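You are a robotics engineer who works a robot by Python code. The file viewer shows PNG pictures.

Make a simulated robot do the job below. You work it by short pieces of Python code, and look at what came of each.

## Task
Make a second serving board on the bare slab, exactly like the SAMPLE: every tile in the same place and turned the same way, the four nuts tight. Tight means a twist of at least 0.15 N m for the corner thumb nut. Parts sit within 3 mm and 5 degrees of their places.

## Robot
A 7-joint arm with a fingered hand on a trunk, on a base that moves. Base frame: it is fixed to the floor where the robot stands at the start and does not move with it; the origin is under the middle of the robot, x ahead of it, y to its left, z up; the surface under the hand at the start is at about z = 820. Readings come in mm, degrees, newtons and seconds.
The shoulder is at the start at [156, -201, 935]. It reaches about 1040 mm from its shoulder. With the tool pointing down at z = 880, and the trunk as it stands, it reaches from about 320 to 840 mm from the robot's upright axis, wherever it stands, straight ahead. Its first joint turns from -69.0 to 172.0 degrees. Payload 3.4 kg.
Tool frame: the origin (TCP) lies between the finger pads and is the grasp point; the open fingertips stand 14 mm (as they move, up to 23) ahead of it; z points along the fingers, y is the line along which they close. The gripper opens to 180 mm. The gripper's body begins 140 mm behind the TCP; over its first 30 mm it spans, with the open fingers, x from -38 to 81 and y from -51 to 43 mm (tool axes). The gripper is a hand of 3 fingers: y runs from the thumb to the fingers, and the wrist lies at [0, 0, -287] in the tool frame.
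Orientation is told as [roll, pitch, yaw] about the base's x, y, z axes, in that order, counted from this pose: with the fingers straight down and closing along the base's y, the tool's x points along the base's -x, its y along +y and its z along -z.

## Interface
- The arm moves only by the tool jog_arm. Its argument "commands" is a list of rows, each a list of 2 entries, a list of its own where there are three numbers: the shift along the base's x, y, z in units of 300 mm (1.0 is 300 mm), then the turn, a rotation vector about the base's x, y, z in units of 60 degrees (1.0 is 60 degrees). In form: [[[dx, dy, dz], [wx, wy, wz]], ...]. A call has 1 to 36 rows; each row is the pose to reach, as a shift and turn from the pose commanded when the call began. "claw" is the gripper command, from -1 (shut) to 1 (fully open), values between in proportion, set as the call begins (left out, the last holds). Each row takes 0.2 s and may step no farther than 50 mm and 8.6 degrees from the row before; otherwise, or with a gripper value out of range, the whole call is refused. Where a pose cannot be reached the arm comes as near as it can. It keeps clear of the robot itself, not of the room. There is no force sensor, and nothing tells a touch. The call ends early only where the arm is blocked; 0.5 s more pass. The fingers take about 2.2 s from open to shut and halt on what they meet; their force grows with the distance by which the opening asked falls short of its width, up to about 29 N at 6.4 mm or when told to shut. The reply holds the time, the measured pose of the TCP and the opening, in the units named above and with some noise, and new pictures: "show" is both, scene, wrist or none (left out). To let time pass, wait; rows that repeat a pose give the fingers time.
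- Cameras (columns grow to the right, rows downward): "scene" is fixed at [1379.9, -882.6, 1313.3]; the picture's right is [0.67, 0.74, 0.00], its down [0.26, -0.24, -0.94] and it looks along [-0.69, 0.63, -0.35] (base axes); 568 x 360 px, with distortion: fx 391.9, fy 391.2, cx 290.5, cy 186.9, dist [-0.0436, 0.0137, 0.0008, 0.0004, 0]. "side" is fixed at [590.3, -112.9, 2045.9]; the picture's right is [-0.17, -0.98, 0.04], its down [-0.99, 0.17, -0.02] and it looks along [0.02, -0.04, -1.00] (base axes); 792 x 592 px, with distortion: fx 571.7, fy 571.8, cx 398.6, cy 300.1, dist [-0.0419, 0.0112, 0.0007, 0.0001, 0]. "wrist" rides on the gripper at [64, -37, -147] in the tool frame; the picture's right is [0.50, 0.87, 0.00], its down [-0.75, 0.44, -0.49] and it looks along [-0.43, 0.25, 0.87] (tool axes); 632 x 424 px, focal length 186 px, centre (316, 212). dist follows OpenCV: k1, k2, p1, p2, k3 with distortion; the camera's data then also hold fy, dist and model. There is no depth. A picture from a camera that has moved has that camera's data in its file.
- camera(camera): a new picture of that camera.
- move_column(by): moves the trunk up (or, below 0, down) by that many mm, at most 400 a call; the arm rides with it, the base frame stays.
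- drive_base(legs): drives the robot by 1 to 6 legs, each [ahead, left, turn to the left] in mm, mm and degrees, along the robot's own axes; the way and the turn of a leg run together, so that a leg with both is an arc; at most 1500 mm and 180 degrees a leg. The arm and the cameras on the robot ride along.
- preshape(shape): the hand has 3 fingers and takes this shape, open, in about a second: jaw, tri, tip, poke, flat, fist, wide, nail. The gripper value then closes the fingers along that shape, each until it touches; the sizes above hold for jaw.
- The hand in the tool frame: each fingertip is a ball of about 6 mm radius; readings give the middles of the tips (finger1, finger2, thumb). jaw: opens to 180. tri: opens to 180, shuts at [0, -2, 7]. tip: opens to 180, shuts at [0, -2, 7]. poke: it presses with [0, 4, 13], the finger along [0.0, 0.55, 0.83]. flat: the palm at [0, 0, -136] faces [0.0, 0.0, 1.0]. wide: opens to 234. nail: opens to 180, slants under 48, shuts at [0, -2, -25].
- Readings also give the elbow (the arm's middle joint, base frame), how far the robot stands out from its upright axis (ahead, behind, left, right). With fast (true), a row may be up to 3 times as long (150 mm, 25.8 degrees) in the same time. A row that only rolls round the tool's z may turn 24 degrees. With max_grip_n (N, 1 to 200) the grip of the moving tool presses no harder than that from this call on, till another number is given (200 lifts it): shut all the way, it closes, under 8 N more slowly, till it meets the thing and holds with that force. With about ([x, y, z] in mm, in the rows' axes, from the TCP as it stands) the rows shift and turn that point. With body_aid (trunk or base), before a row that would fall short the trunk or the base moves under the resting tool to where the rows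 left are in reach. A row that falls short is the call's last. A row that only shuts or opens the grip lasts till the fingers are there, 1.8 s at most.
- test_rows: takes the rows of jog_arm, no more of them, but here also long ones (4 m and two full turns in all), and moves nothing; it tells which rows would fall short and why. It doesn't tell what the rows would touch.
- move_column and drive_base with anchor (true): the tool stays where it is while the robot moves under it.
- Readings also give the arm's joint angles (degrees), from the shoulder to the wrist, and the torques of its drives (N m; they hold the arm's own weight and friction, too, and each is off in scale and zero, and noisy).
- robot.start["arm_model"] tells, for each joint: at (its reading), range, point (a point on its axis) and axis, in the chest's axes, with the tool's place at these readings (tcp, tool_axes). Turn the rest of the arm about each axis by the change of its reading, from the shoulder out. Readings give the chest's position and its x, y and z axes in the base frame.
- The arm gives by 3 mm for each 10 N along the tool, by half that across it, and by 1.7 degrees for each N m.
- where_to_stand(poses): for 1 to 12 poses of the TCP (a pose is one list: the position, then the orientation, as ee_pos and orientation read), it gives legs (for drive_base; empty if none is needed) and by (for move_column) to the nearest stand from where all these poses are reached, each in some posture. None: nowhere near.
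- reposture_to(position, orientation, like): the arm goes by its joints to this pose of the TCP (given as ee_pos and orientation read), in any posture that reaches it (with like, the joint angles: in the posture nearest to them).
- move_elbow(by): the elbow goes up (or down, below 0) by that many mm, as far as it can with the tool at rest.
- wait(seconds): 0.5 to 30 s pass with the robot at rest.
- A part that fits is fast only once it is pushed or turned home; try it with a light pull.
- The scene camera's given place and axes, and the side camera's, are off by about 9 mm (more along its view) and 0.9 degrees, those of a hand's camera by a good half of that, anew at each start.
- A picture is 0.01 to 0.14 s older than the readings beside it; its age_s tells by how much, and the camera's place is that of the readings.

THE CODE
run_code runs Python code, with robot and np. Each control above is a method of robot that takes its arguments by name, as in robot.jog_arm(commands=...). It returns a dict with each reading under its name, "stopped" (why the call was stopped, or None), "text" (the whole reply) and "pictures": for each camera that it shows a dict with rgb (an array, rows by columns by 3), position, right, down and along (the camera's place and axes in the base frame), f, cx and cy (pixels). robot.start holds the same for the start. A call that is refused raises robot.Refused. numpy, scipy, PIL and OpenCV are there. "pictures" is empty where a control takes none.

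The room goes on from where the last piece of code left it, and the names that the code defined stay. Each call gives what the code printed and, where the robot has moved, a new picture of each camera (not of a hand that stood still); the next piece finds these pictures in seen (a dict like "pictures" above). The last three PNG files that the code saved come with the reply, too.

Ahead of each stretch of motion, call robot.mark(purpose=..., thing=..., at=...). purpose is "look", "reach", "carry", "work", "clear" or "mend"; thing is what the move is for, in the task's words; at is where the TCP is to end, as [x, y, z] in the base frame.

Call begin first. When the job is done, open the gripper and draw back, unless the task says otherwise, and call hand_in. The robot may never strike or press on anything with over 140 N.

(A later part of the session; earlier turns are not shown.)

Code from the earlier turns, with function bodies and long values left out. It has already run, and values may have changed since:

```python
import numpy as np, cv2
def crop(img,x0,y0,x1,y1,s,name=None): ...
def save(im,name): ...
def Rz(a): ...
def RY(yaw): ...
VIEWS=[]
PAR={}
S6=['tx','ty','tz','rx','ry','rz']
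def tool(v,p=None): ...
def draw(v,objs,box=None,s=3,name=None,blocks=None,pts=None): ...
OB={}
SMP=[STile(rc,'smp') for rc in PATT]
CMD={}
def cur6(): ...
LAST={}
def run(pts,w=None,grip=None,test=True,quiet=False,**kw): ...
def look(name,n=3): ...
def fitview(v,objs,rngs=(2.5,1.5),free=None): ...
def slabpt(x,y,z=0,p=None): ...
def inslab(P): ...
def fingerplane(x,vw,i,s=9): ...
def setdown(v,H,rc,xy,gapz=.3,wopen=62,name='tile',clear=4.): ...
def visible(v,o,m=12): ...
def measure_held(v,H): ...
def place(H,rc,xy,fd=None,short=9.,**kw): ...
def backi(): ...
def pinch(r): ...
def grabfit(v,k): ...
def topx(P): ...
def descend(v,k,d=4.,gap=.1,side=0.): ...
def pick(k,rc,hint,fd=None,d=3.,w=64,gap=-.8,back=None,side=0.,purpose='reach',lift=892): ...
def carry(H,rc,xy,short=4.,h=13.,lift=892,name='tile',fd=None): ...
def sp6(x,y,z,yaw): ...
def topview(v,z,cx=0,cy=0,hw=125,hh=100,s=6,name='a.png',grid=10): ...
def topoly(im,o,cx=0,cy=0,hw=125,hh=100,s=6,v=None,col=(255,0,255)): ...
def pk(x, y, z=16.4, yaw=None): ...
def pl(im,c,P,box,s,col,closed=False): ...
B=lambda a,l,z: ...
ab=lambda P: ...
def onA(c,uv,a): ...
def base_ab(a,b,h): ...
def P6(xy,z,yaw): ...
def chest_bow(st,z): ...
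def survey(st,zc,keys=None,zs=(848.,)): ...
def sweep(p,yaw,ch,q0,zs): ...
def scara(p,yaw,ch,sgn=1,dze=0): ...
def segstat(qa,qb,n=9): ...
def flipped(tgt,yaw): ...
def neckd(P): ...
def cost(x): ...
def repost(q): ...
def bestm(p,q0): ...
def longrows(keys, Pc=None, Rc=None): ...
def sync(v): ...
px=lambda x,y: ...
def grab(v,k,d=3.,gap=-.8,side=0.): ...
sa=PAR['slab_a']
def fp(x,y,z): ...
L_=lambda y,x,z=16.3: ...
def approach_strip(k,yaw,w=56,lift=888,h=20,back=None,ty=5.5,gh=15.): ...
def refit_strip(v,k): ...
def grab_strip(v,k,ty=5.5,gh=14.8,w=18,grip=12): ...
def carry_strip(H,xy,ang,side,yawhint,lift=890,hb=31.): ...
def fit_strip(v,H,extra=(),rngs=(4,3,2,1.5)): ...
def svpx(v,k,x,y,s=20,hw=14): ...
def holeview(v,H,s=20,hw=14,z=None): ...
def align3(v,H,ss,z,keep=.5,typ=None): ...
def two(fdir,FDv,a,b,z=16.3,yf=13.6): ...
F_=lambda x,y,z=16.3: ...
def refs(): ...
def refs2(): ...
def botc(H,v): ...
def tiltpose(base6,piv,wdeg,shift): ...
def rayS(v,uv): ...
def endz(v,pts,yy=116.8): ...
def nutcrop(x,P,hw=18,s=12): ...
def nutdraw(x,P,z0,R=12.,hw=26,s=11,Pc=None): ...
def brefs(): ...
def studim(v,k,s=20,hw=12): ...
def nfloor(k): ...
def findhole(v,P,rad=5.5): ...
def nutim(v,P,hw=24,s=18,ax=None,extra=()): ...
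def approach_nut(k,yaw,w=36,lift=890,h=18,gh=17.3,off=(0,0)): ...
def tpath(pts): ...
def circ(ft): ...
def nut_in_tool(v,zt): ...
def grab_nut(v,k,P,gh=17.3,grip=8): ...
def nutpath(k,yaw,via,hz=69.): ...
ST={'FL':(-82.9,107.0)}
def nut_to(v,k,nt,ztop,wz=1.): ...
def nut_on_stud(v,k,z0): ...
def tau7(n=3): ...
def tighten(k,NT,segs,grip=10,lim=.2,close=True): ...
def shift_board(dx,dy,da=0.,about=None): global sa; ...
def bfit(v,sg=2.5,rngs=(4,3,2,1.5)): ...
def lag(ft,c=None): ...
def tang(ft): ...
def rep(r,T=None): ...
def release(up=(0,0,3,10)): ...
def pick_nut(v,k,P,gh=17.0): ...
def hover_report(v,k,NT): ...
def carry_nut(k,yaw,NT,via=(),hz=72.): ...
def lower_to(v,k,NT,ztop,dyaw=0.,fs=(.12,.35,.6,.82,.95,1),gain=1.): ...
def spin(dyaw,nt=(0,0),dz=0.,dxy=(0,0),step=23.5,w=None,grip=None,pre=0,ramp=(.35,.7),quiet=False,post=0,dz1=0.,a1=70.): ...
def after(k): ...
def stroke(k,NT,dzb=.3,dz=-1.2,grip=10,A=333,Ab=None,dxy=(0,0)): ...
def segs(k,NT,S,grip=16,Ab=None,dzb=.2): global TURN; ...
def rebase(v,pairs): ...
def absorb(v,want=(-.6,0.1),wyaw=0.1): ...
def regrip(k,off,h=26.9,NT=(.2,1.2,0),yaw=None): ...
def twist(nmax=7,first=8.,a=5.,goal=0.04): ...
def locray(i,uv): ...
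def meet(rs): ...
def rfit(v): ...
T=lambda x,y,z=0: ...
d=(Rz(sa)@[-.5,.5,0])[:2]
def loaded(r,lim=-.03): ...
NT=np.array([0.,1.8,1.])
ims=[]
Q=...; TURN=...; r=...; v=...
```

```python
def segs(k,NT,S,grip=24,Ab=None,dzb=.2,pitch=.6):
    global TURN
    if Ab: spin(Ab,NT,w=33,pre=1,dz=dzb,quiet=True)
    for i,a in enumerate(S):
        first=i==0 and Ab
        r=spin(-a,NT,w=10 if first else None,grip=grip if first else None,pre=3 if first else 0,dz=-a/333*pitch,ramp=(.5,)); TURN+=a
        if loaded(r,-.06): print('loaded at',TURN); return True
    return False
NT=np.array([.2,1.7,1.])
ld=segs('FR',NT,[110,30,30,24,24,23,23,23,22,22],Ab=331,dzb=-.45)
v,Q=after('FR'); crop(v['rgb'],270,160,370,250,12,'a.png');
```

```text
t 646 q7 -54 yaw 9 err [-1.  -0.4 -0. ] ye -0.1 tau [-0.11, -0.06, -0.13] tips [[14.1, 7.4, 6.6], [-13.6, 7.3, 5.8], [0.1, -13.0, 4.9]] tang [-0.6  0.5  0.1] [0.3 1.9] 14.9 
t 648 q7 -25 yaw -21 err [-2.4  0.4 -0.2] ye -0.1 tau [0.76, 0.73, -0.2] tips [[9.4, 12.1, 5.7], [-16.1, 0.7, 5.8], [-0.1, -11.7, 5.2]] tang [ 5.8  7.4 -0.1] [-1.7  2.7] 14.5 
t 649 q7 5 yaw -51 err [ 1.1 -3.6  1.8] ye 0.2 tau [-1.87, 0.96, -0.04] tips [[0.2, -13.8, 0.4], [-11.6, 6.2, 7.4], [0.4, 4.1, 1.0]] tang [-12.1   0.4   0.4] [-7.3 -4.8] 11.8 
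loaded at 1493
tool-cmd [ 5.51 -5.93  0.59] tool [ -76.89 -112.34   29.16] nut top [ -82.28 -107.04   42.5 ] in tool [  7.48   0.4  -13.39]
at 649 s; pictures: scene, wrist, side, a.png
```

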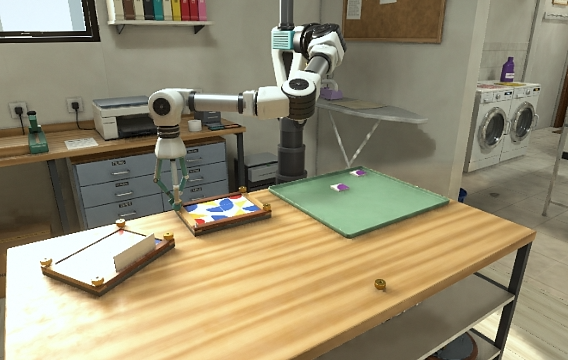

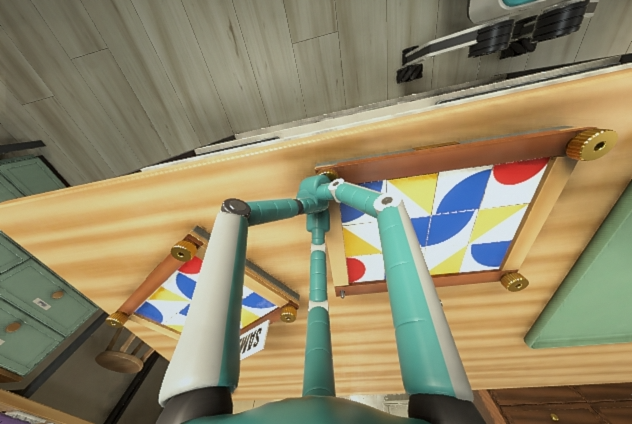

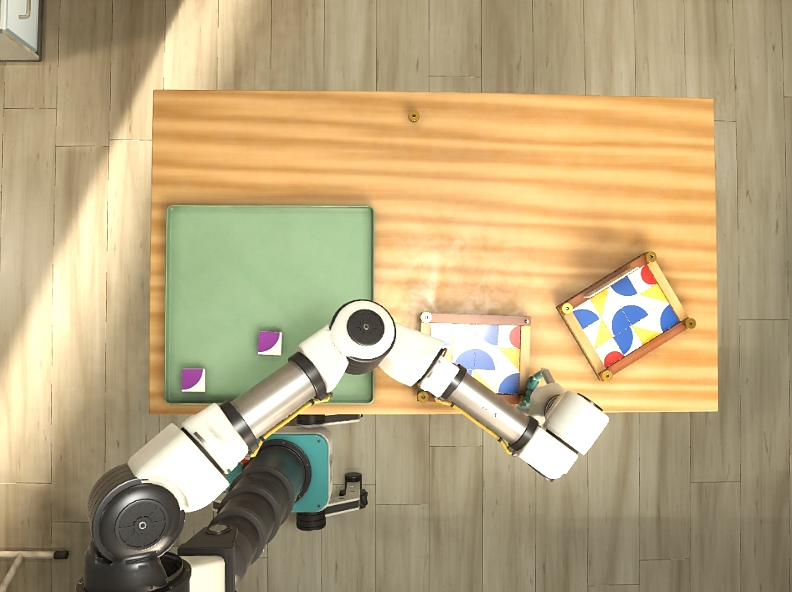

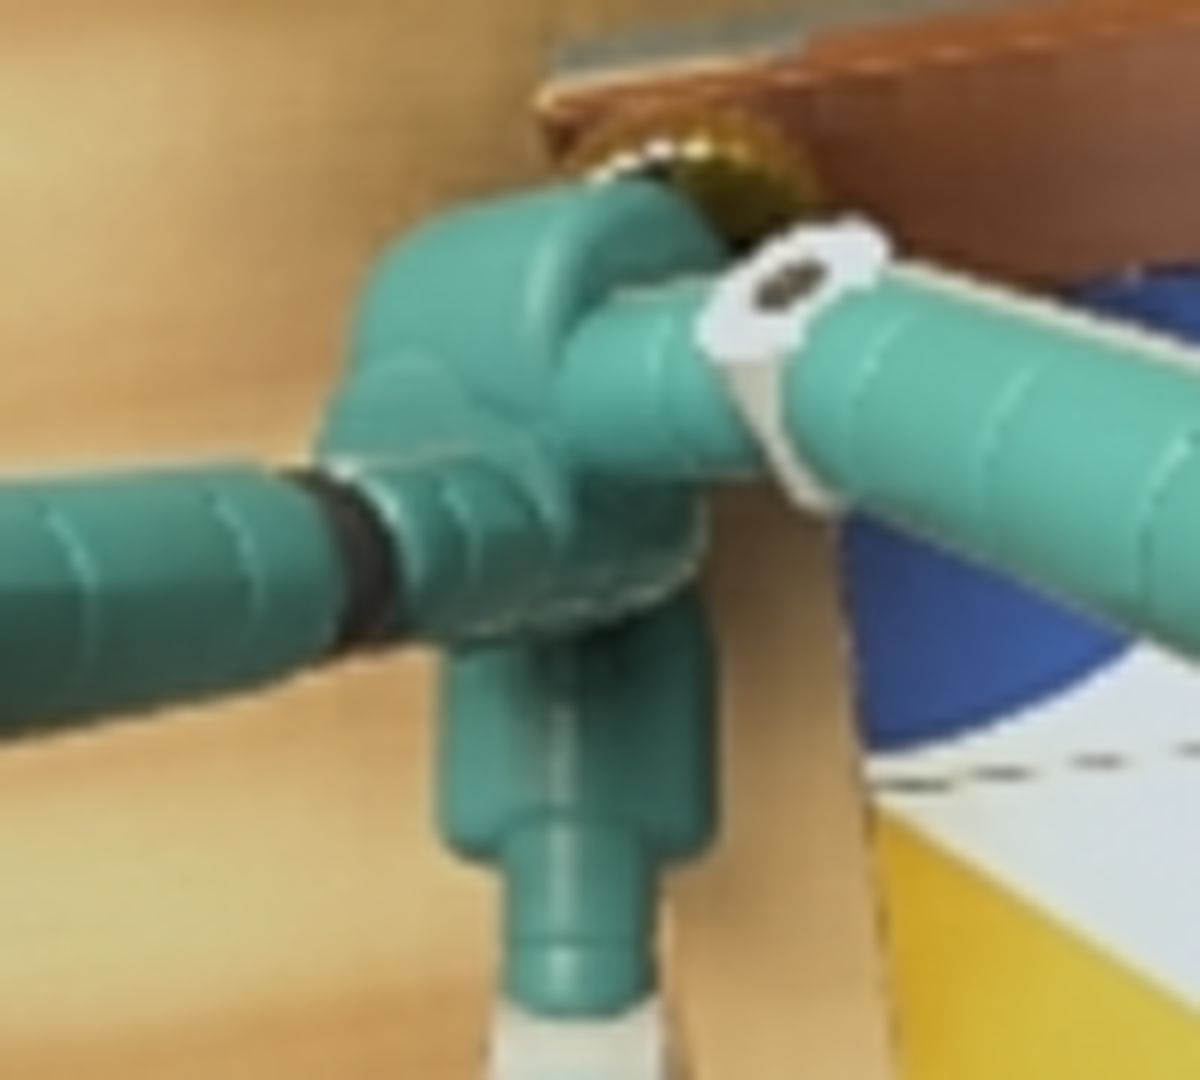

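```python
r=LAST['r']; print(r['joint torques'])
e=tool(v)[0]-CMD['p']; e=.5*(e+np.array(r['ee_pos'])-CMD['p']); c=cur6()
robot.mark(purpose='mend',thing='nut',at=[float(c[0]),float(c[1]),float(c[2]+15)])
e2=np.r_[e[:2]*.6,0,0,0,0]
rows=[c+e2+[0,0,4,0,0,0],c+e2+[0,0,10,0,0,0],c+e2*.6+[0,0,15,0,0,0],c+e2*.6+[0,0,15,0,0,0]]
r=run(rows,w=38,test=False)
v=look('NFR',4)
draw(v,brefs(),box=[290,100,632,330],s=5,name='a.png')
```

```text
[-27.49, 1.7, -5.77, 8.36, -1.87, 0.96, -0.04]
yaw -51 err [-0.9  0.   1.6] ye -0.1 tau [0.77, 0.07, -0.14] tips [[22.3, 13.7, 7.7], [-21.8, 14.2, 7.1], [-0.1, -25.6, 7.2]] tang [ 0.7 -1.4 -0.1] [0.1 0.3] 25.9
at 650 s; pictures: scene, wrist, side, a.png
```

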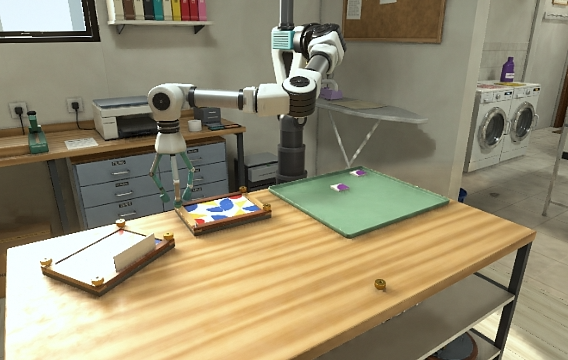

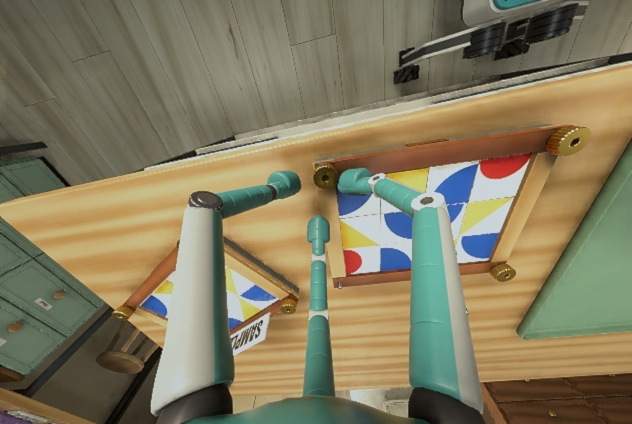

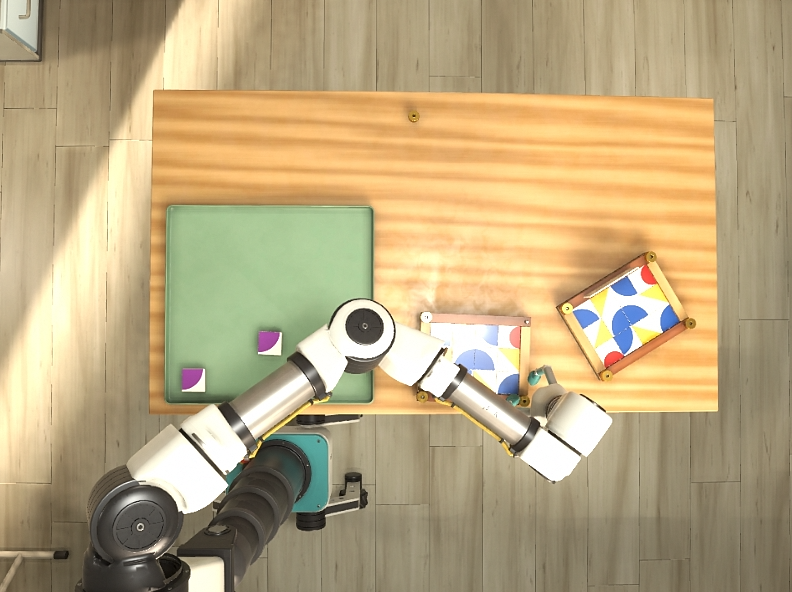

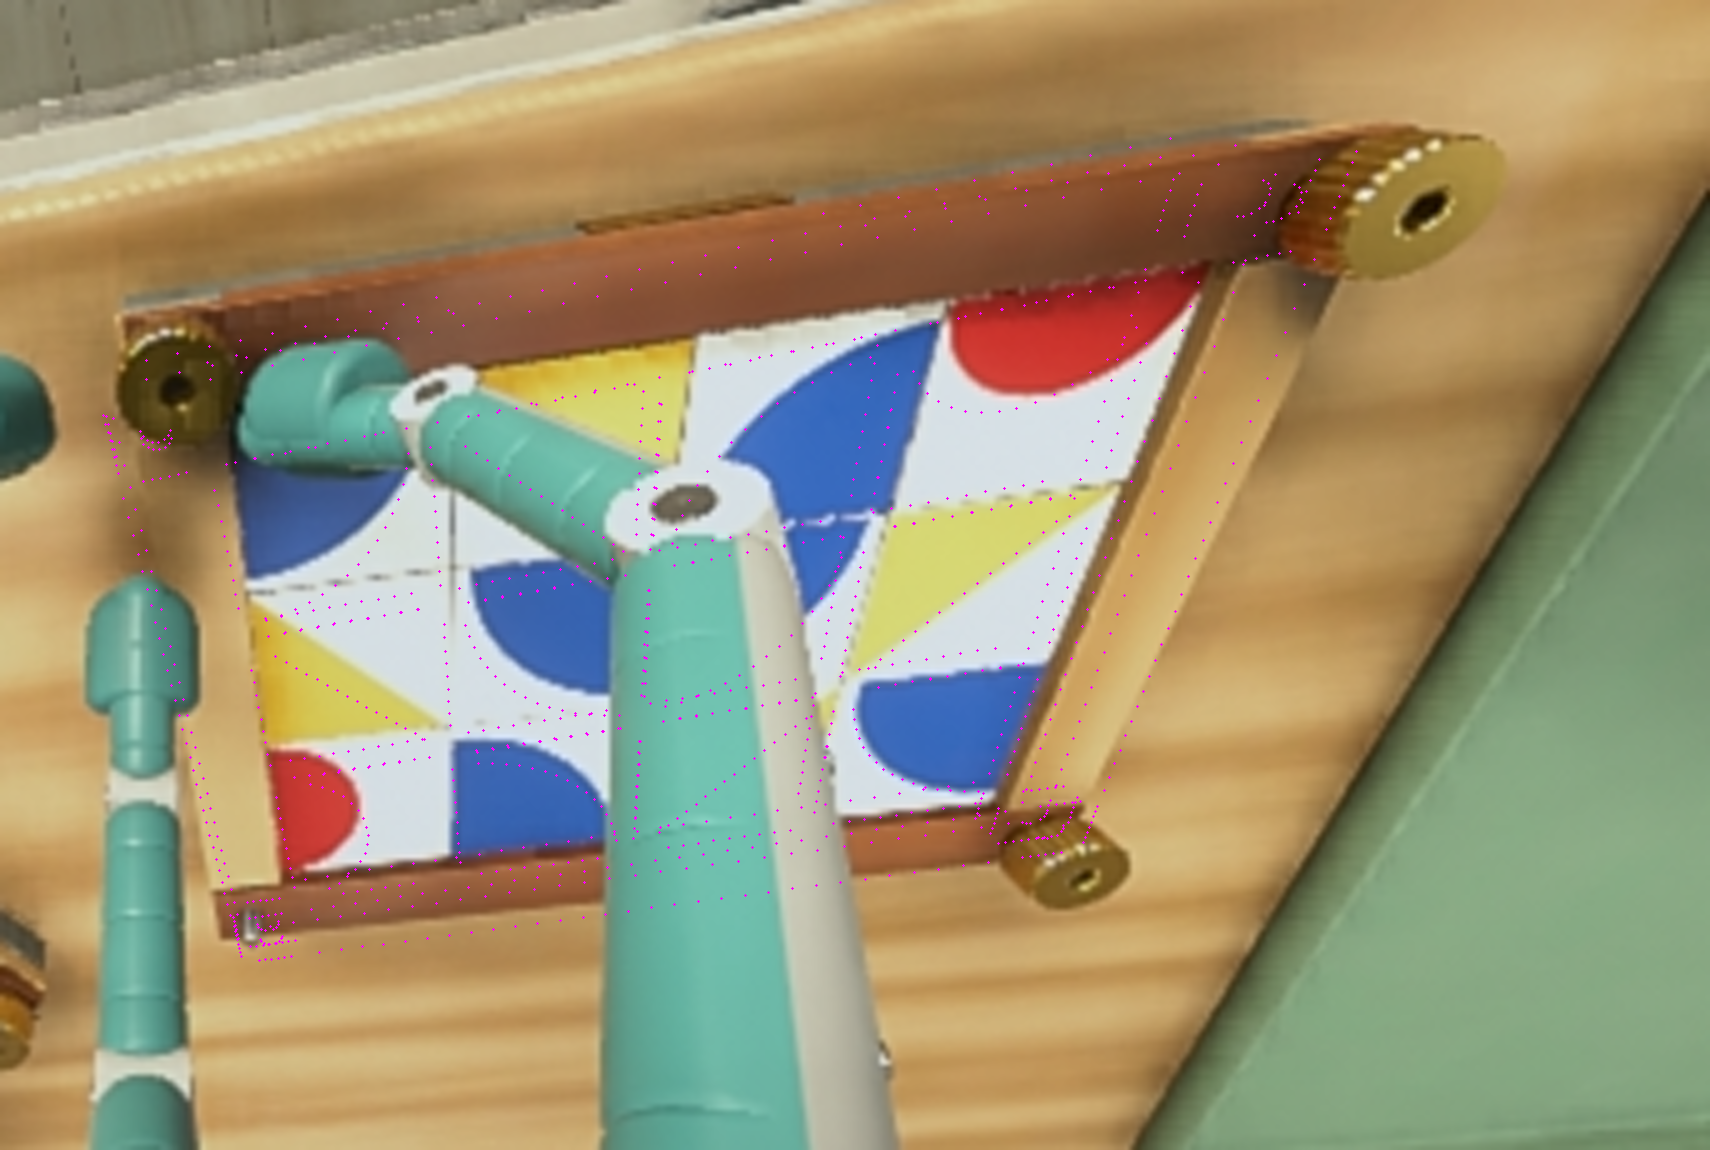

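```python
rebase(v,[((*ST['FR'],26.2),(324.7,177.5)),((*ST['FL'],26.2),(574.5,141.5)),((*ST['RL'],26.2),(506.1,274.9))])
absorb(v,want=(.6,.2))
draw(v,brefs(),box=[290,100,632,330],s=5,name='a.png'); save(nutim(v,slabpt(*ST['FR'],26.2),24,22),'b.png')
print([ab(slabpt(x,y)).round(0) for x,y in[(-92.6,116.8),(-92.6,-116.8)]])
```

```text
board moved [-4.23  4.26] -3.96
absorb [-0.67  0.52] 0.14
tool-reading [ 0.59  0.18 -2.61] tool-cmd [-0.31  0.23 -1.04] slab [np.float64(459.0), np.float64(-288.17), np.float64(-12.41)]
[array([ 26., -85.]), array([  16., -318.])]
at 650 s; pictures: a.png, b.png
```

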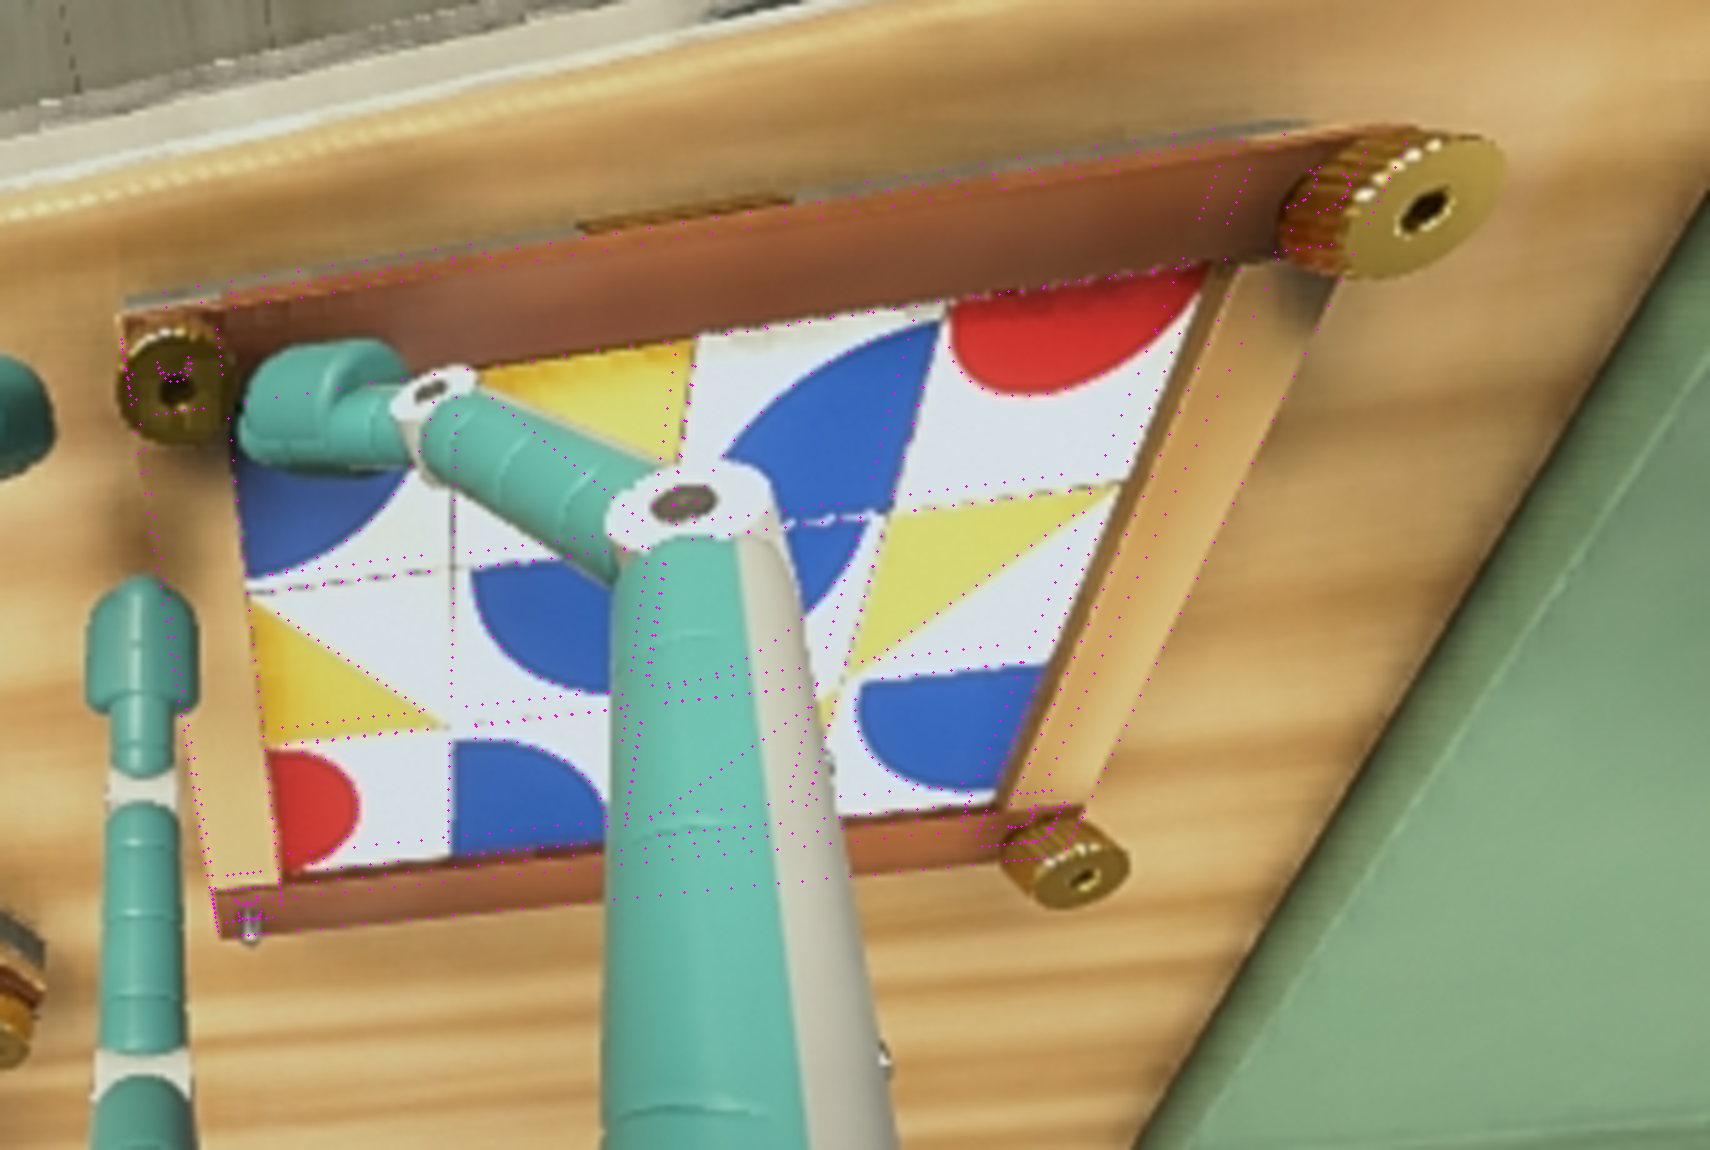

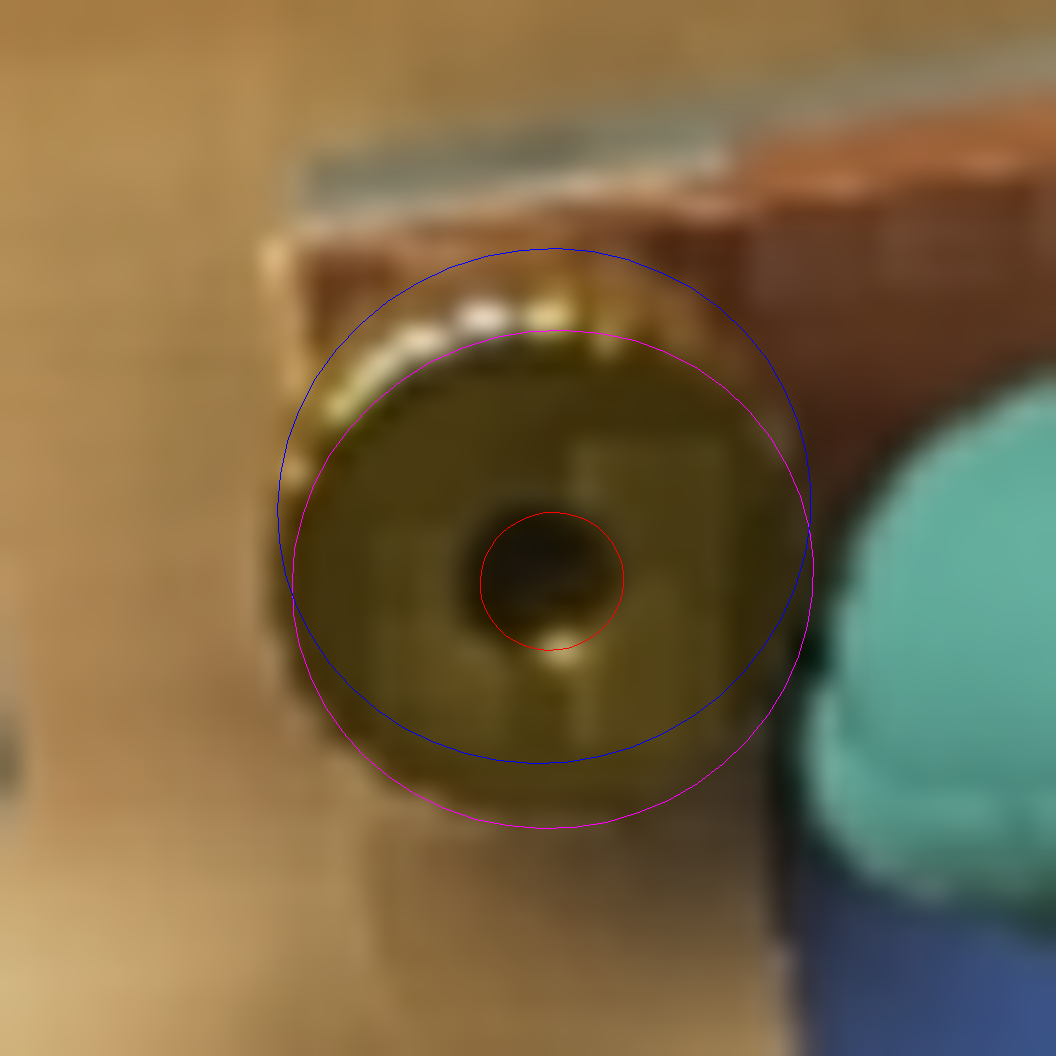

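```python
ST['FR']=(-82.6,-106.6)
v,s=regrip('FR',np.array([0.,0.1,-1.5]),h=26.8)
```

```text
yaw -51 err [-0.6  0.1  1. ] ye -0.1 tau [0.85, -0.08, -0.24] tips [[21.6, 11.6, 7.4], [-21.0, 12.0, 7.0], [0.0, -23.4, 7.6]] tang [-0.8  0.1  0. ] [0.2 0.6] 24.0 
tool [ -84.1  -107.     28.13] stud in tool [-0.93  1.25  1.93] tool-cmd [-0.74  0.94 -0.17]
at 652 s; pictures: scene, wrist, side, a.png
```

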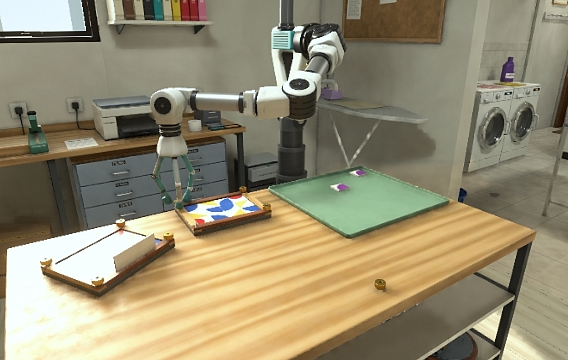

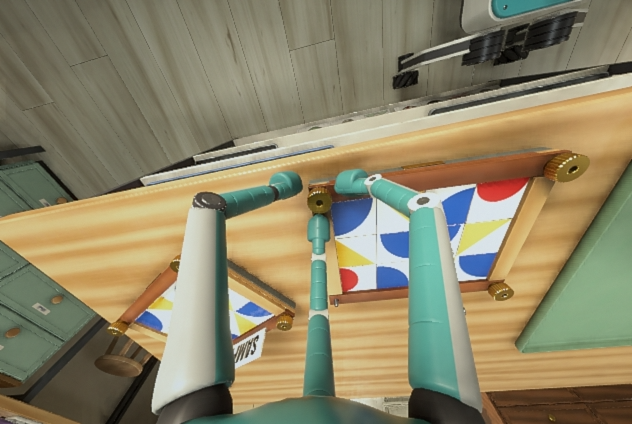

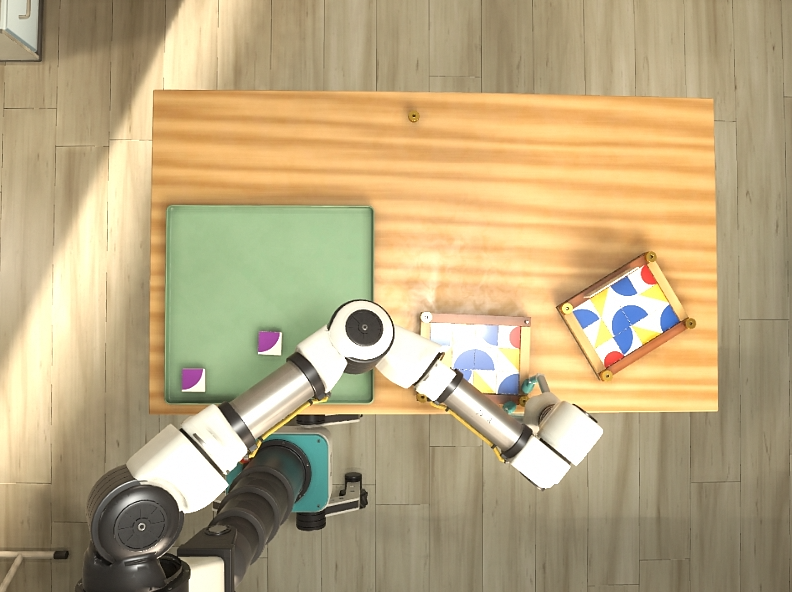

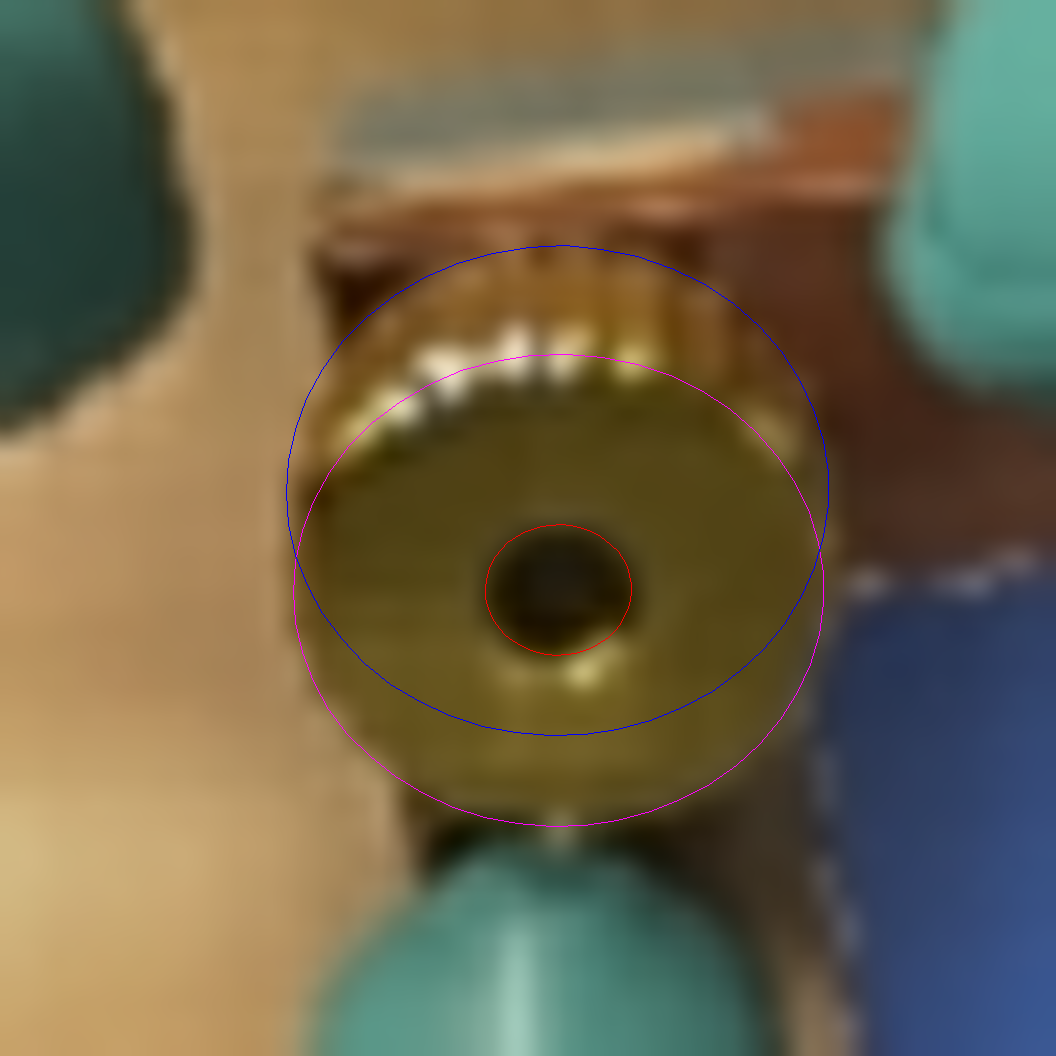

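```python
def twist(nmax=8,first=8.,a=5.,goal=0.04):
    r=LAST['r']; c0=circ(r['fingertips'])[0]; NT_=np.r_[c0,0]; tot=0
    def going(r):
        ft=np.array(r['fingertips']); rad=np.linalg.norm(ft[:,:2]-c0,axis=1)
        return rad.min()<12.6 or ft[:,2].min()<3 or tang(ft).min()<-4.5 or tang(ft).max()>3.
    for i in range(nmax):
        d=first if i==0 else a
        if LAST['r']['joint angles'][6]+d>170: print('wrist at its end'); return False
        r=spin(-d,NT_,quiet=True); tot+=d; T=[r['joint torques'][6]]
        while not going(r) and len(T)<4 and np.mean(T)>goal-(.09,.05,.03)[len(T)-1]:
            r=robot.wait(seconds=.5); LAST['r']=r; T.append(r['joint torques'][6])
        rep(r,T)
        if going(r): print('grip going'); run([cur6()]*2,w=34,test=False); return False
        if np.mean(T)>goal and len(T)>3: print('tight after',tot); return True
    return False
c=cur6(); c[:3]+=RY(CMD['yaw'])@[-1.0,0.1,1.3]
run([c]*2,test=False,quiet=True)
r=run([c]*5,w=10,grip=24,test=False,quiet=True); rep(r,tau7(2))
v=look('NFR',2); tp,tR=bfit(v); print(inslab(tp).round(2))
assert inslab(tp)[2]<27.6 and abs(tang(r['fingertips'])).max()<2
ok=twist()
v=look('NFR',2); crop(v['rgb'],270,160,370,250,14,'a.png');
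```

```text
yaw -51 err [-1.8  0.1  0. ] ye -0.1 tau [1.17, 0.66, -0.18] tips [[13.8, 7.0, 6.9], [-13.9, 7.0, 5.9], [0.1, -11.8, 6.0]] tang [-0.8  0.9  0.1] [-0.   2.7] 14.5 ('T', [-0.18, -0.22], -0.2)
[ -83.44 -108.63   25.76]
yaw -59 err [-1.5 -0.6  0. ] ye 0.1 tau [0.47, 0.71, -0.12] tips [[14.1, 6.6, 5.6], [-12.1, 9.0, 6.0], [0.1, -11.8, 6.0]] tang [-1.3 -1.7  0.1] [0.5 2.4] 14.2 ('T', [-0.12], -0.12)
yaw -64 err [-1.7 -0.2 -0.1] ye 0.2 tau [0.55, 0.65, -0.12] tips [[14.1, 6.9, 5.7], [-12.8, 7.5, 5.5], [0.1, -11.8, 6.0]] tang [-1.1 -0.1  0.1] [0.5 2.5] 14.3 ('T', [-0.12], -0.12)
yaw -69 err [-1.8 -0.2 -0.1] ye 0.5 tau [0.63, 0.75, -0.15] tips [[13.6, 8.5, 6.6], [-12.8, 7.5, 5.5], [0.1, -11.8, 6.0]] tang [ 0.6 -0.1  0.1] [0.6 2.5] 14.3 ('T', [-0.15], -0.15)
yaw -74 err [-1.5 -0.   0.2] ye 0.2 tau [0.77, 0.74, -0.19] tips [[12.6, 9.1, 5.9], [-13.4, 7.1, 5.4], [0.1, -11.8, 6.0]] tang [1.6 0.6 0.1] [0.  2.4] 14.2 ('T', [-0.19], -0.19)
yaw -79 err [-1.6 -0.   0.2] ye 0.3 tau [0.73, 0.95, -0.14] tips [[12.6, 9.1, 5.9], [-13.6, 7.6, 6.1], [0.1, -11.8, 6.0]] tang [1.6 0.2 0.1] [-0.2  2.5] 14.4 ('T', [-0.14], -0.14)
yaw -84 err [-1.6 -0.3  0.2] ye 0.3 tau [1.0, 0.62, -0.12] tips [[12.6, 9.1, 5.9], [-12.9, 8.0, 6.3], [0.1, -11.8, 6.0]] tang [ 1.6 -0.5  0.1] [0.1 2.4] 14.2 ('T', [-0.12], -0.12)
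yaw -89 err [-1.7 -0.2  0.2] ye 0.1 tau [0.77, 0.65, -0.18] tips [[12.6, 9.1, 5.9], [-12.9, 8.0, 6.3], [0.1, -11.8, 6.0]] tang [ 1.6 -0.5  0.1] [0.1 2.4] 14.2 ('T', [-0.18], -0.18)
yaw -94 err [-1.7 -0.5  0.2] ye -0.1 tau [0.73, 0.69, -0.13] tips [[14.0, 8.4, 5.4], [-12.9, 8.0, 6.3], [0.1, -11.8, 6.0]] tang [ 0.3 -0.5  0.1] [0.6 2.7] 14.5 ('T', [-0.13], -0.13)
at 661 s; pictures: scene, wrist, side, a.png
```

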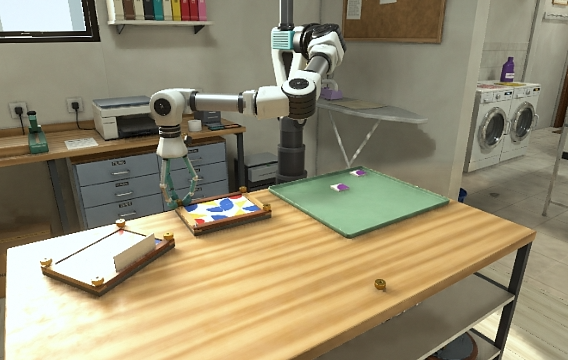

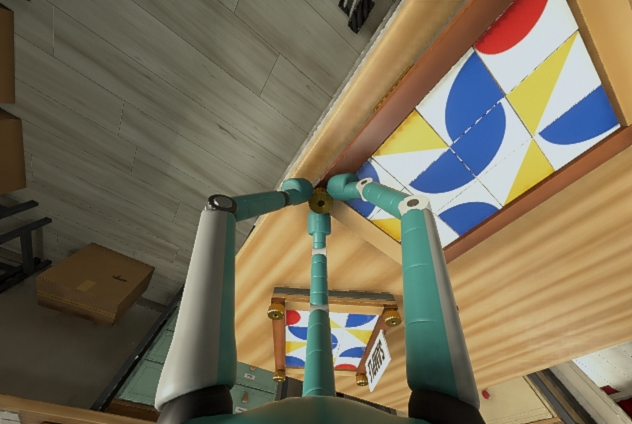

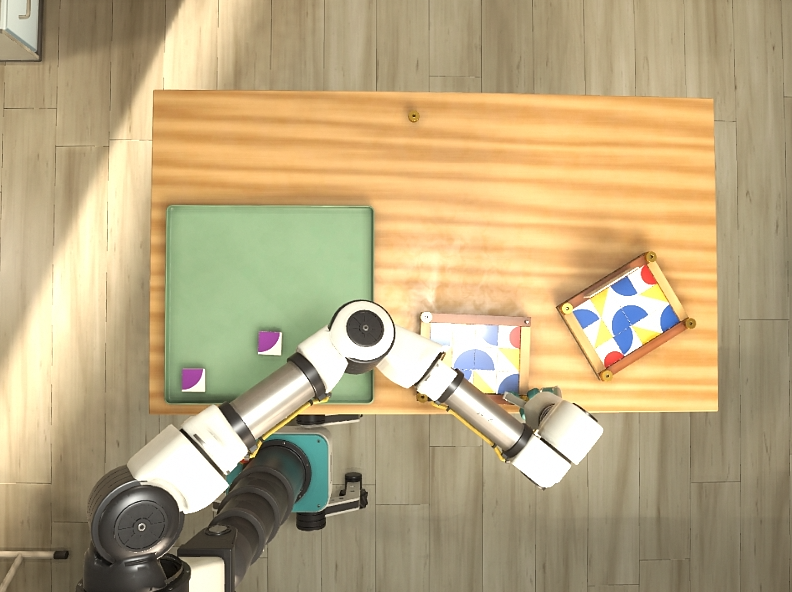

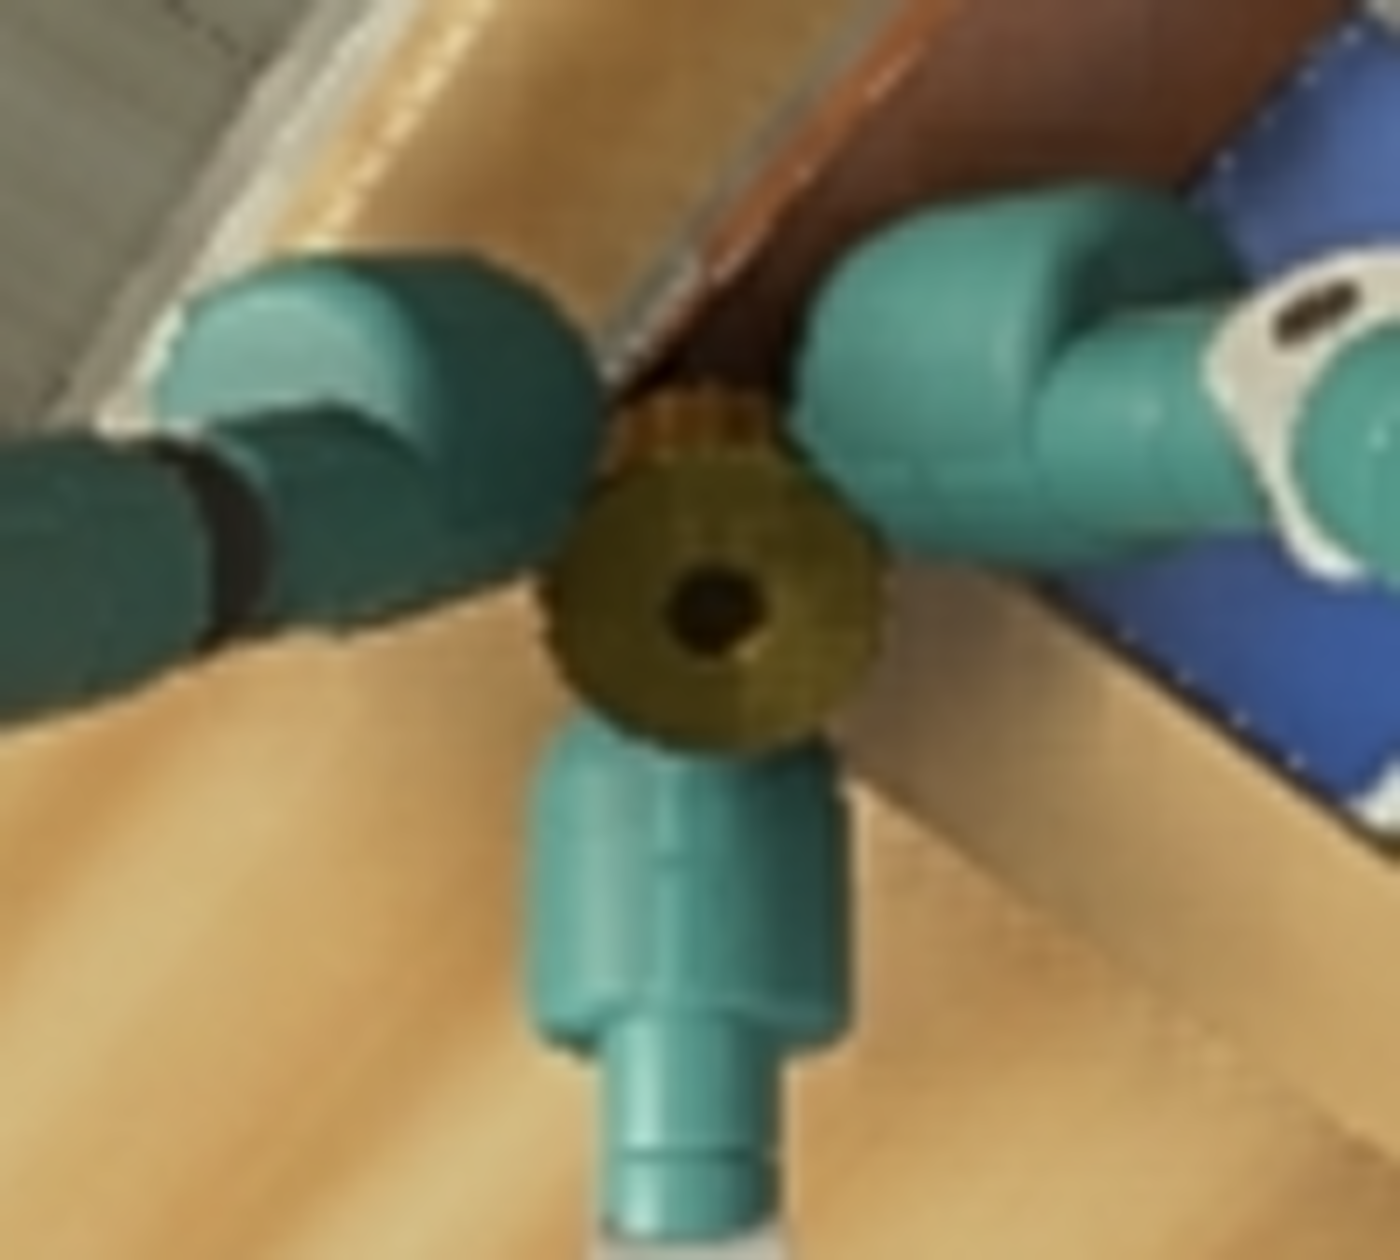

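```python
def seek(n=10,a=10.,grip=14,close=False):
    r=LAST['r']; c0=circ(r['fingertips'])[0] if not close else NT[:2]
    for i in range(n):
        if LAST['r']['joint angles'][6]+a>170: print('wrist at its end'); return None
        r=spin(-a,np.r_[c0,0],grip=grip if i==0 else None,w=10 if (close and i==0) else None,pre=3 if (close and i==0) else 0,quiet=True); rep(r); ft=np.array(r['fingertips']); tg=tang(ft)
        if tg.max()>3 or tg.min()<-4.8 or ft[:,2].min()<3: print('grip going'); run([cur6()]*2,w=34,test=False); return False
        if r['joint torques'][6]>-.075 or tg[:2].mean()<-1.9: print('resists after',(i+1)*a); return True
    return None
print(LAST['r']['joint angles'][6])
st=seek(9)
v,Q=after('FR'); save(nutim(v,slabpt(*ST['FR'],26.2),24,22),'a.png')
```

```text
45.5
yaw -104 err [-1.1 -1.4  0.6] ye 0.2 tau [0.97, 0.61, -0.12] tips [[14.0, 8.4, 5.4], [-14.7, 7.9, 7.1], [0.0, -13.3, 6.8]] tang [0.3 0.5 0. ] [-0.2  2.2] 15.5 
yaw -114 err [-0.8  0.1 -0.2] ye 0.0 tau [0.53, 0.39, -0.13] tips [[12.2, 8.7, 5.0], [-14.7, 7.9, 7.1], [0.0, -13.3, 6.8]] tang [1.4 0.5 0. ] [-1.1  1.7] 15.0 
yaw -124 err [-0.5  0.  -0.2] ye 0.1 tau [0.95, 0.65, -0.12] tips [[13.2, 7.9, 6.4], [-14.7, 7.9, 7.1], [0.0, -13.3, 6.8]] tang [0.2 0.5 0. ] [-0.8  1.9] 15.2 
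yaw -134 err [-0.5 -0.7  0.8] ye 0.0 tau [0.84, 1.05, -0.19] tips [[13.2, 9.8, 6.1], [-14.7, 7.9, 7.1], [0.0, -13.3, 6.8]] tang [1.9 0.5 0. ] [-0.3  2.2] 15.5 
yaw -144 err [-0.5 -0.8  0.8] ye 0.1 tau [0.66, 0.96, -0.19] tips [[13.2, 9.8, 6.1], [-14.7, 7.9, 7.1], [-0.1, -11.7, 7.2]] tang [ 1.9  0.5 -0.1] [-0.4  3.3] 15.0 
yaw -154 err [-0.6 -0.2 -0.7] ye -0.2 tau [1.1, 1.17, -0.16] tips [[13.2, 9.8, 6.1], [-14.2, 9.8, 7.4], [-0.1, -11.7, 7.2]] tang [ 1.9 -1.4 -0.1] [-0.5  3.4] 15.1 
yaw -164 err [-0.6 -0.2 -0.7] ye 0.1 tau [0.6, 0.78, -0.13] tips [[13.2, 9.8, 6.1], [-14.2, 10.6, 6.2], [-0.1, -11.7, 7.2]] tang [ 1.9 -2.1 -0.1] [-0.7  3.5] 15.2 
yaw -174 err [-1.5 -0.   1.4] ye 0.1 tau [0.9, 1.0, -0.07] tips [[13.5, 6.9, 6.3], [-12.3, 11.2, 7.0], [-0.1, -11.7, 7.2]] tang [-0.8 -3.5 -0.1] [-0.4  2.8] 14.5 
resists after 80.0
tool-cmd [-1.17  0.36 -1.51] tool [ -83.37 -103.07   25.49] nut top [ -82.92 -106.33   26.13] in tool [-0.61  3.23 -0.63]
at 668 s; pictures: scene, wrist, side, a.png
```

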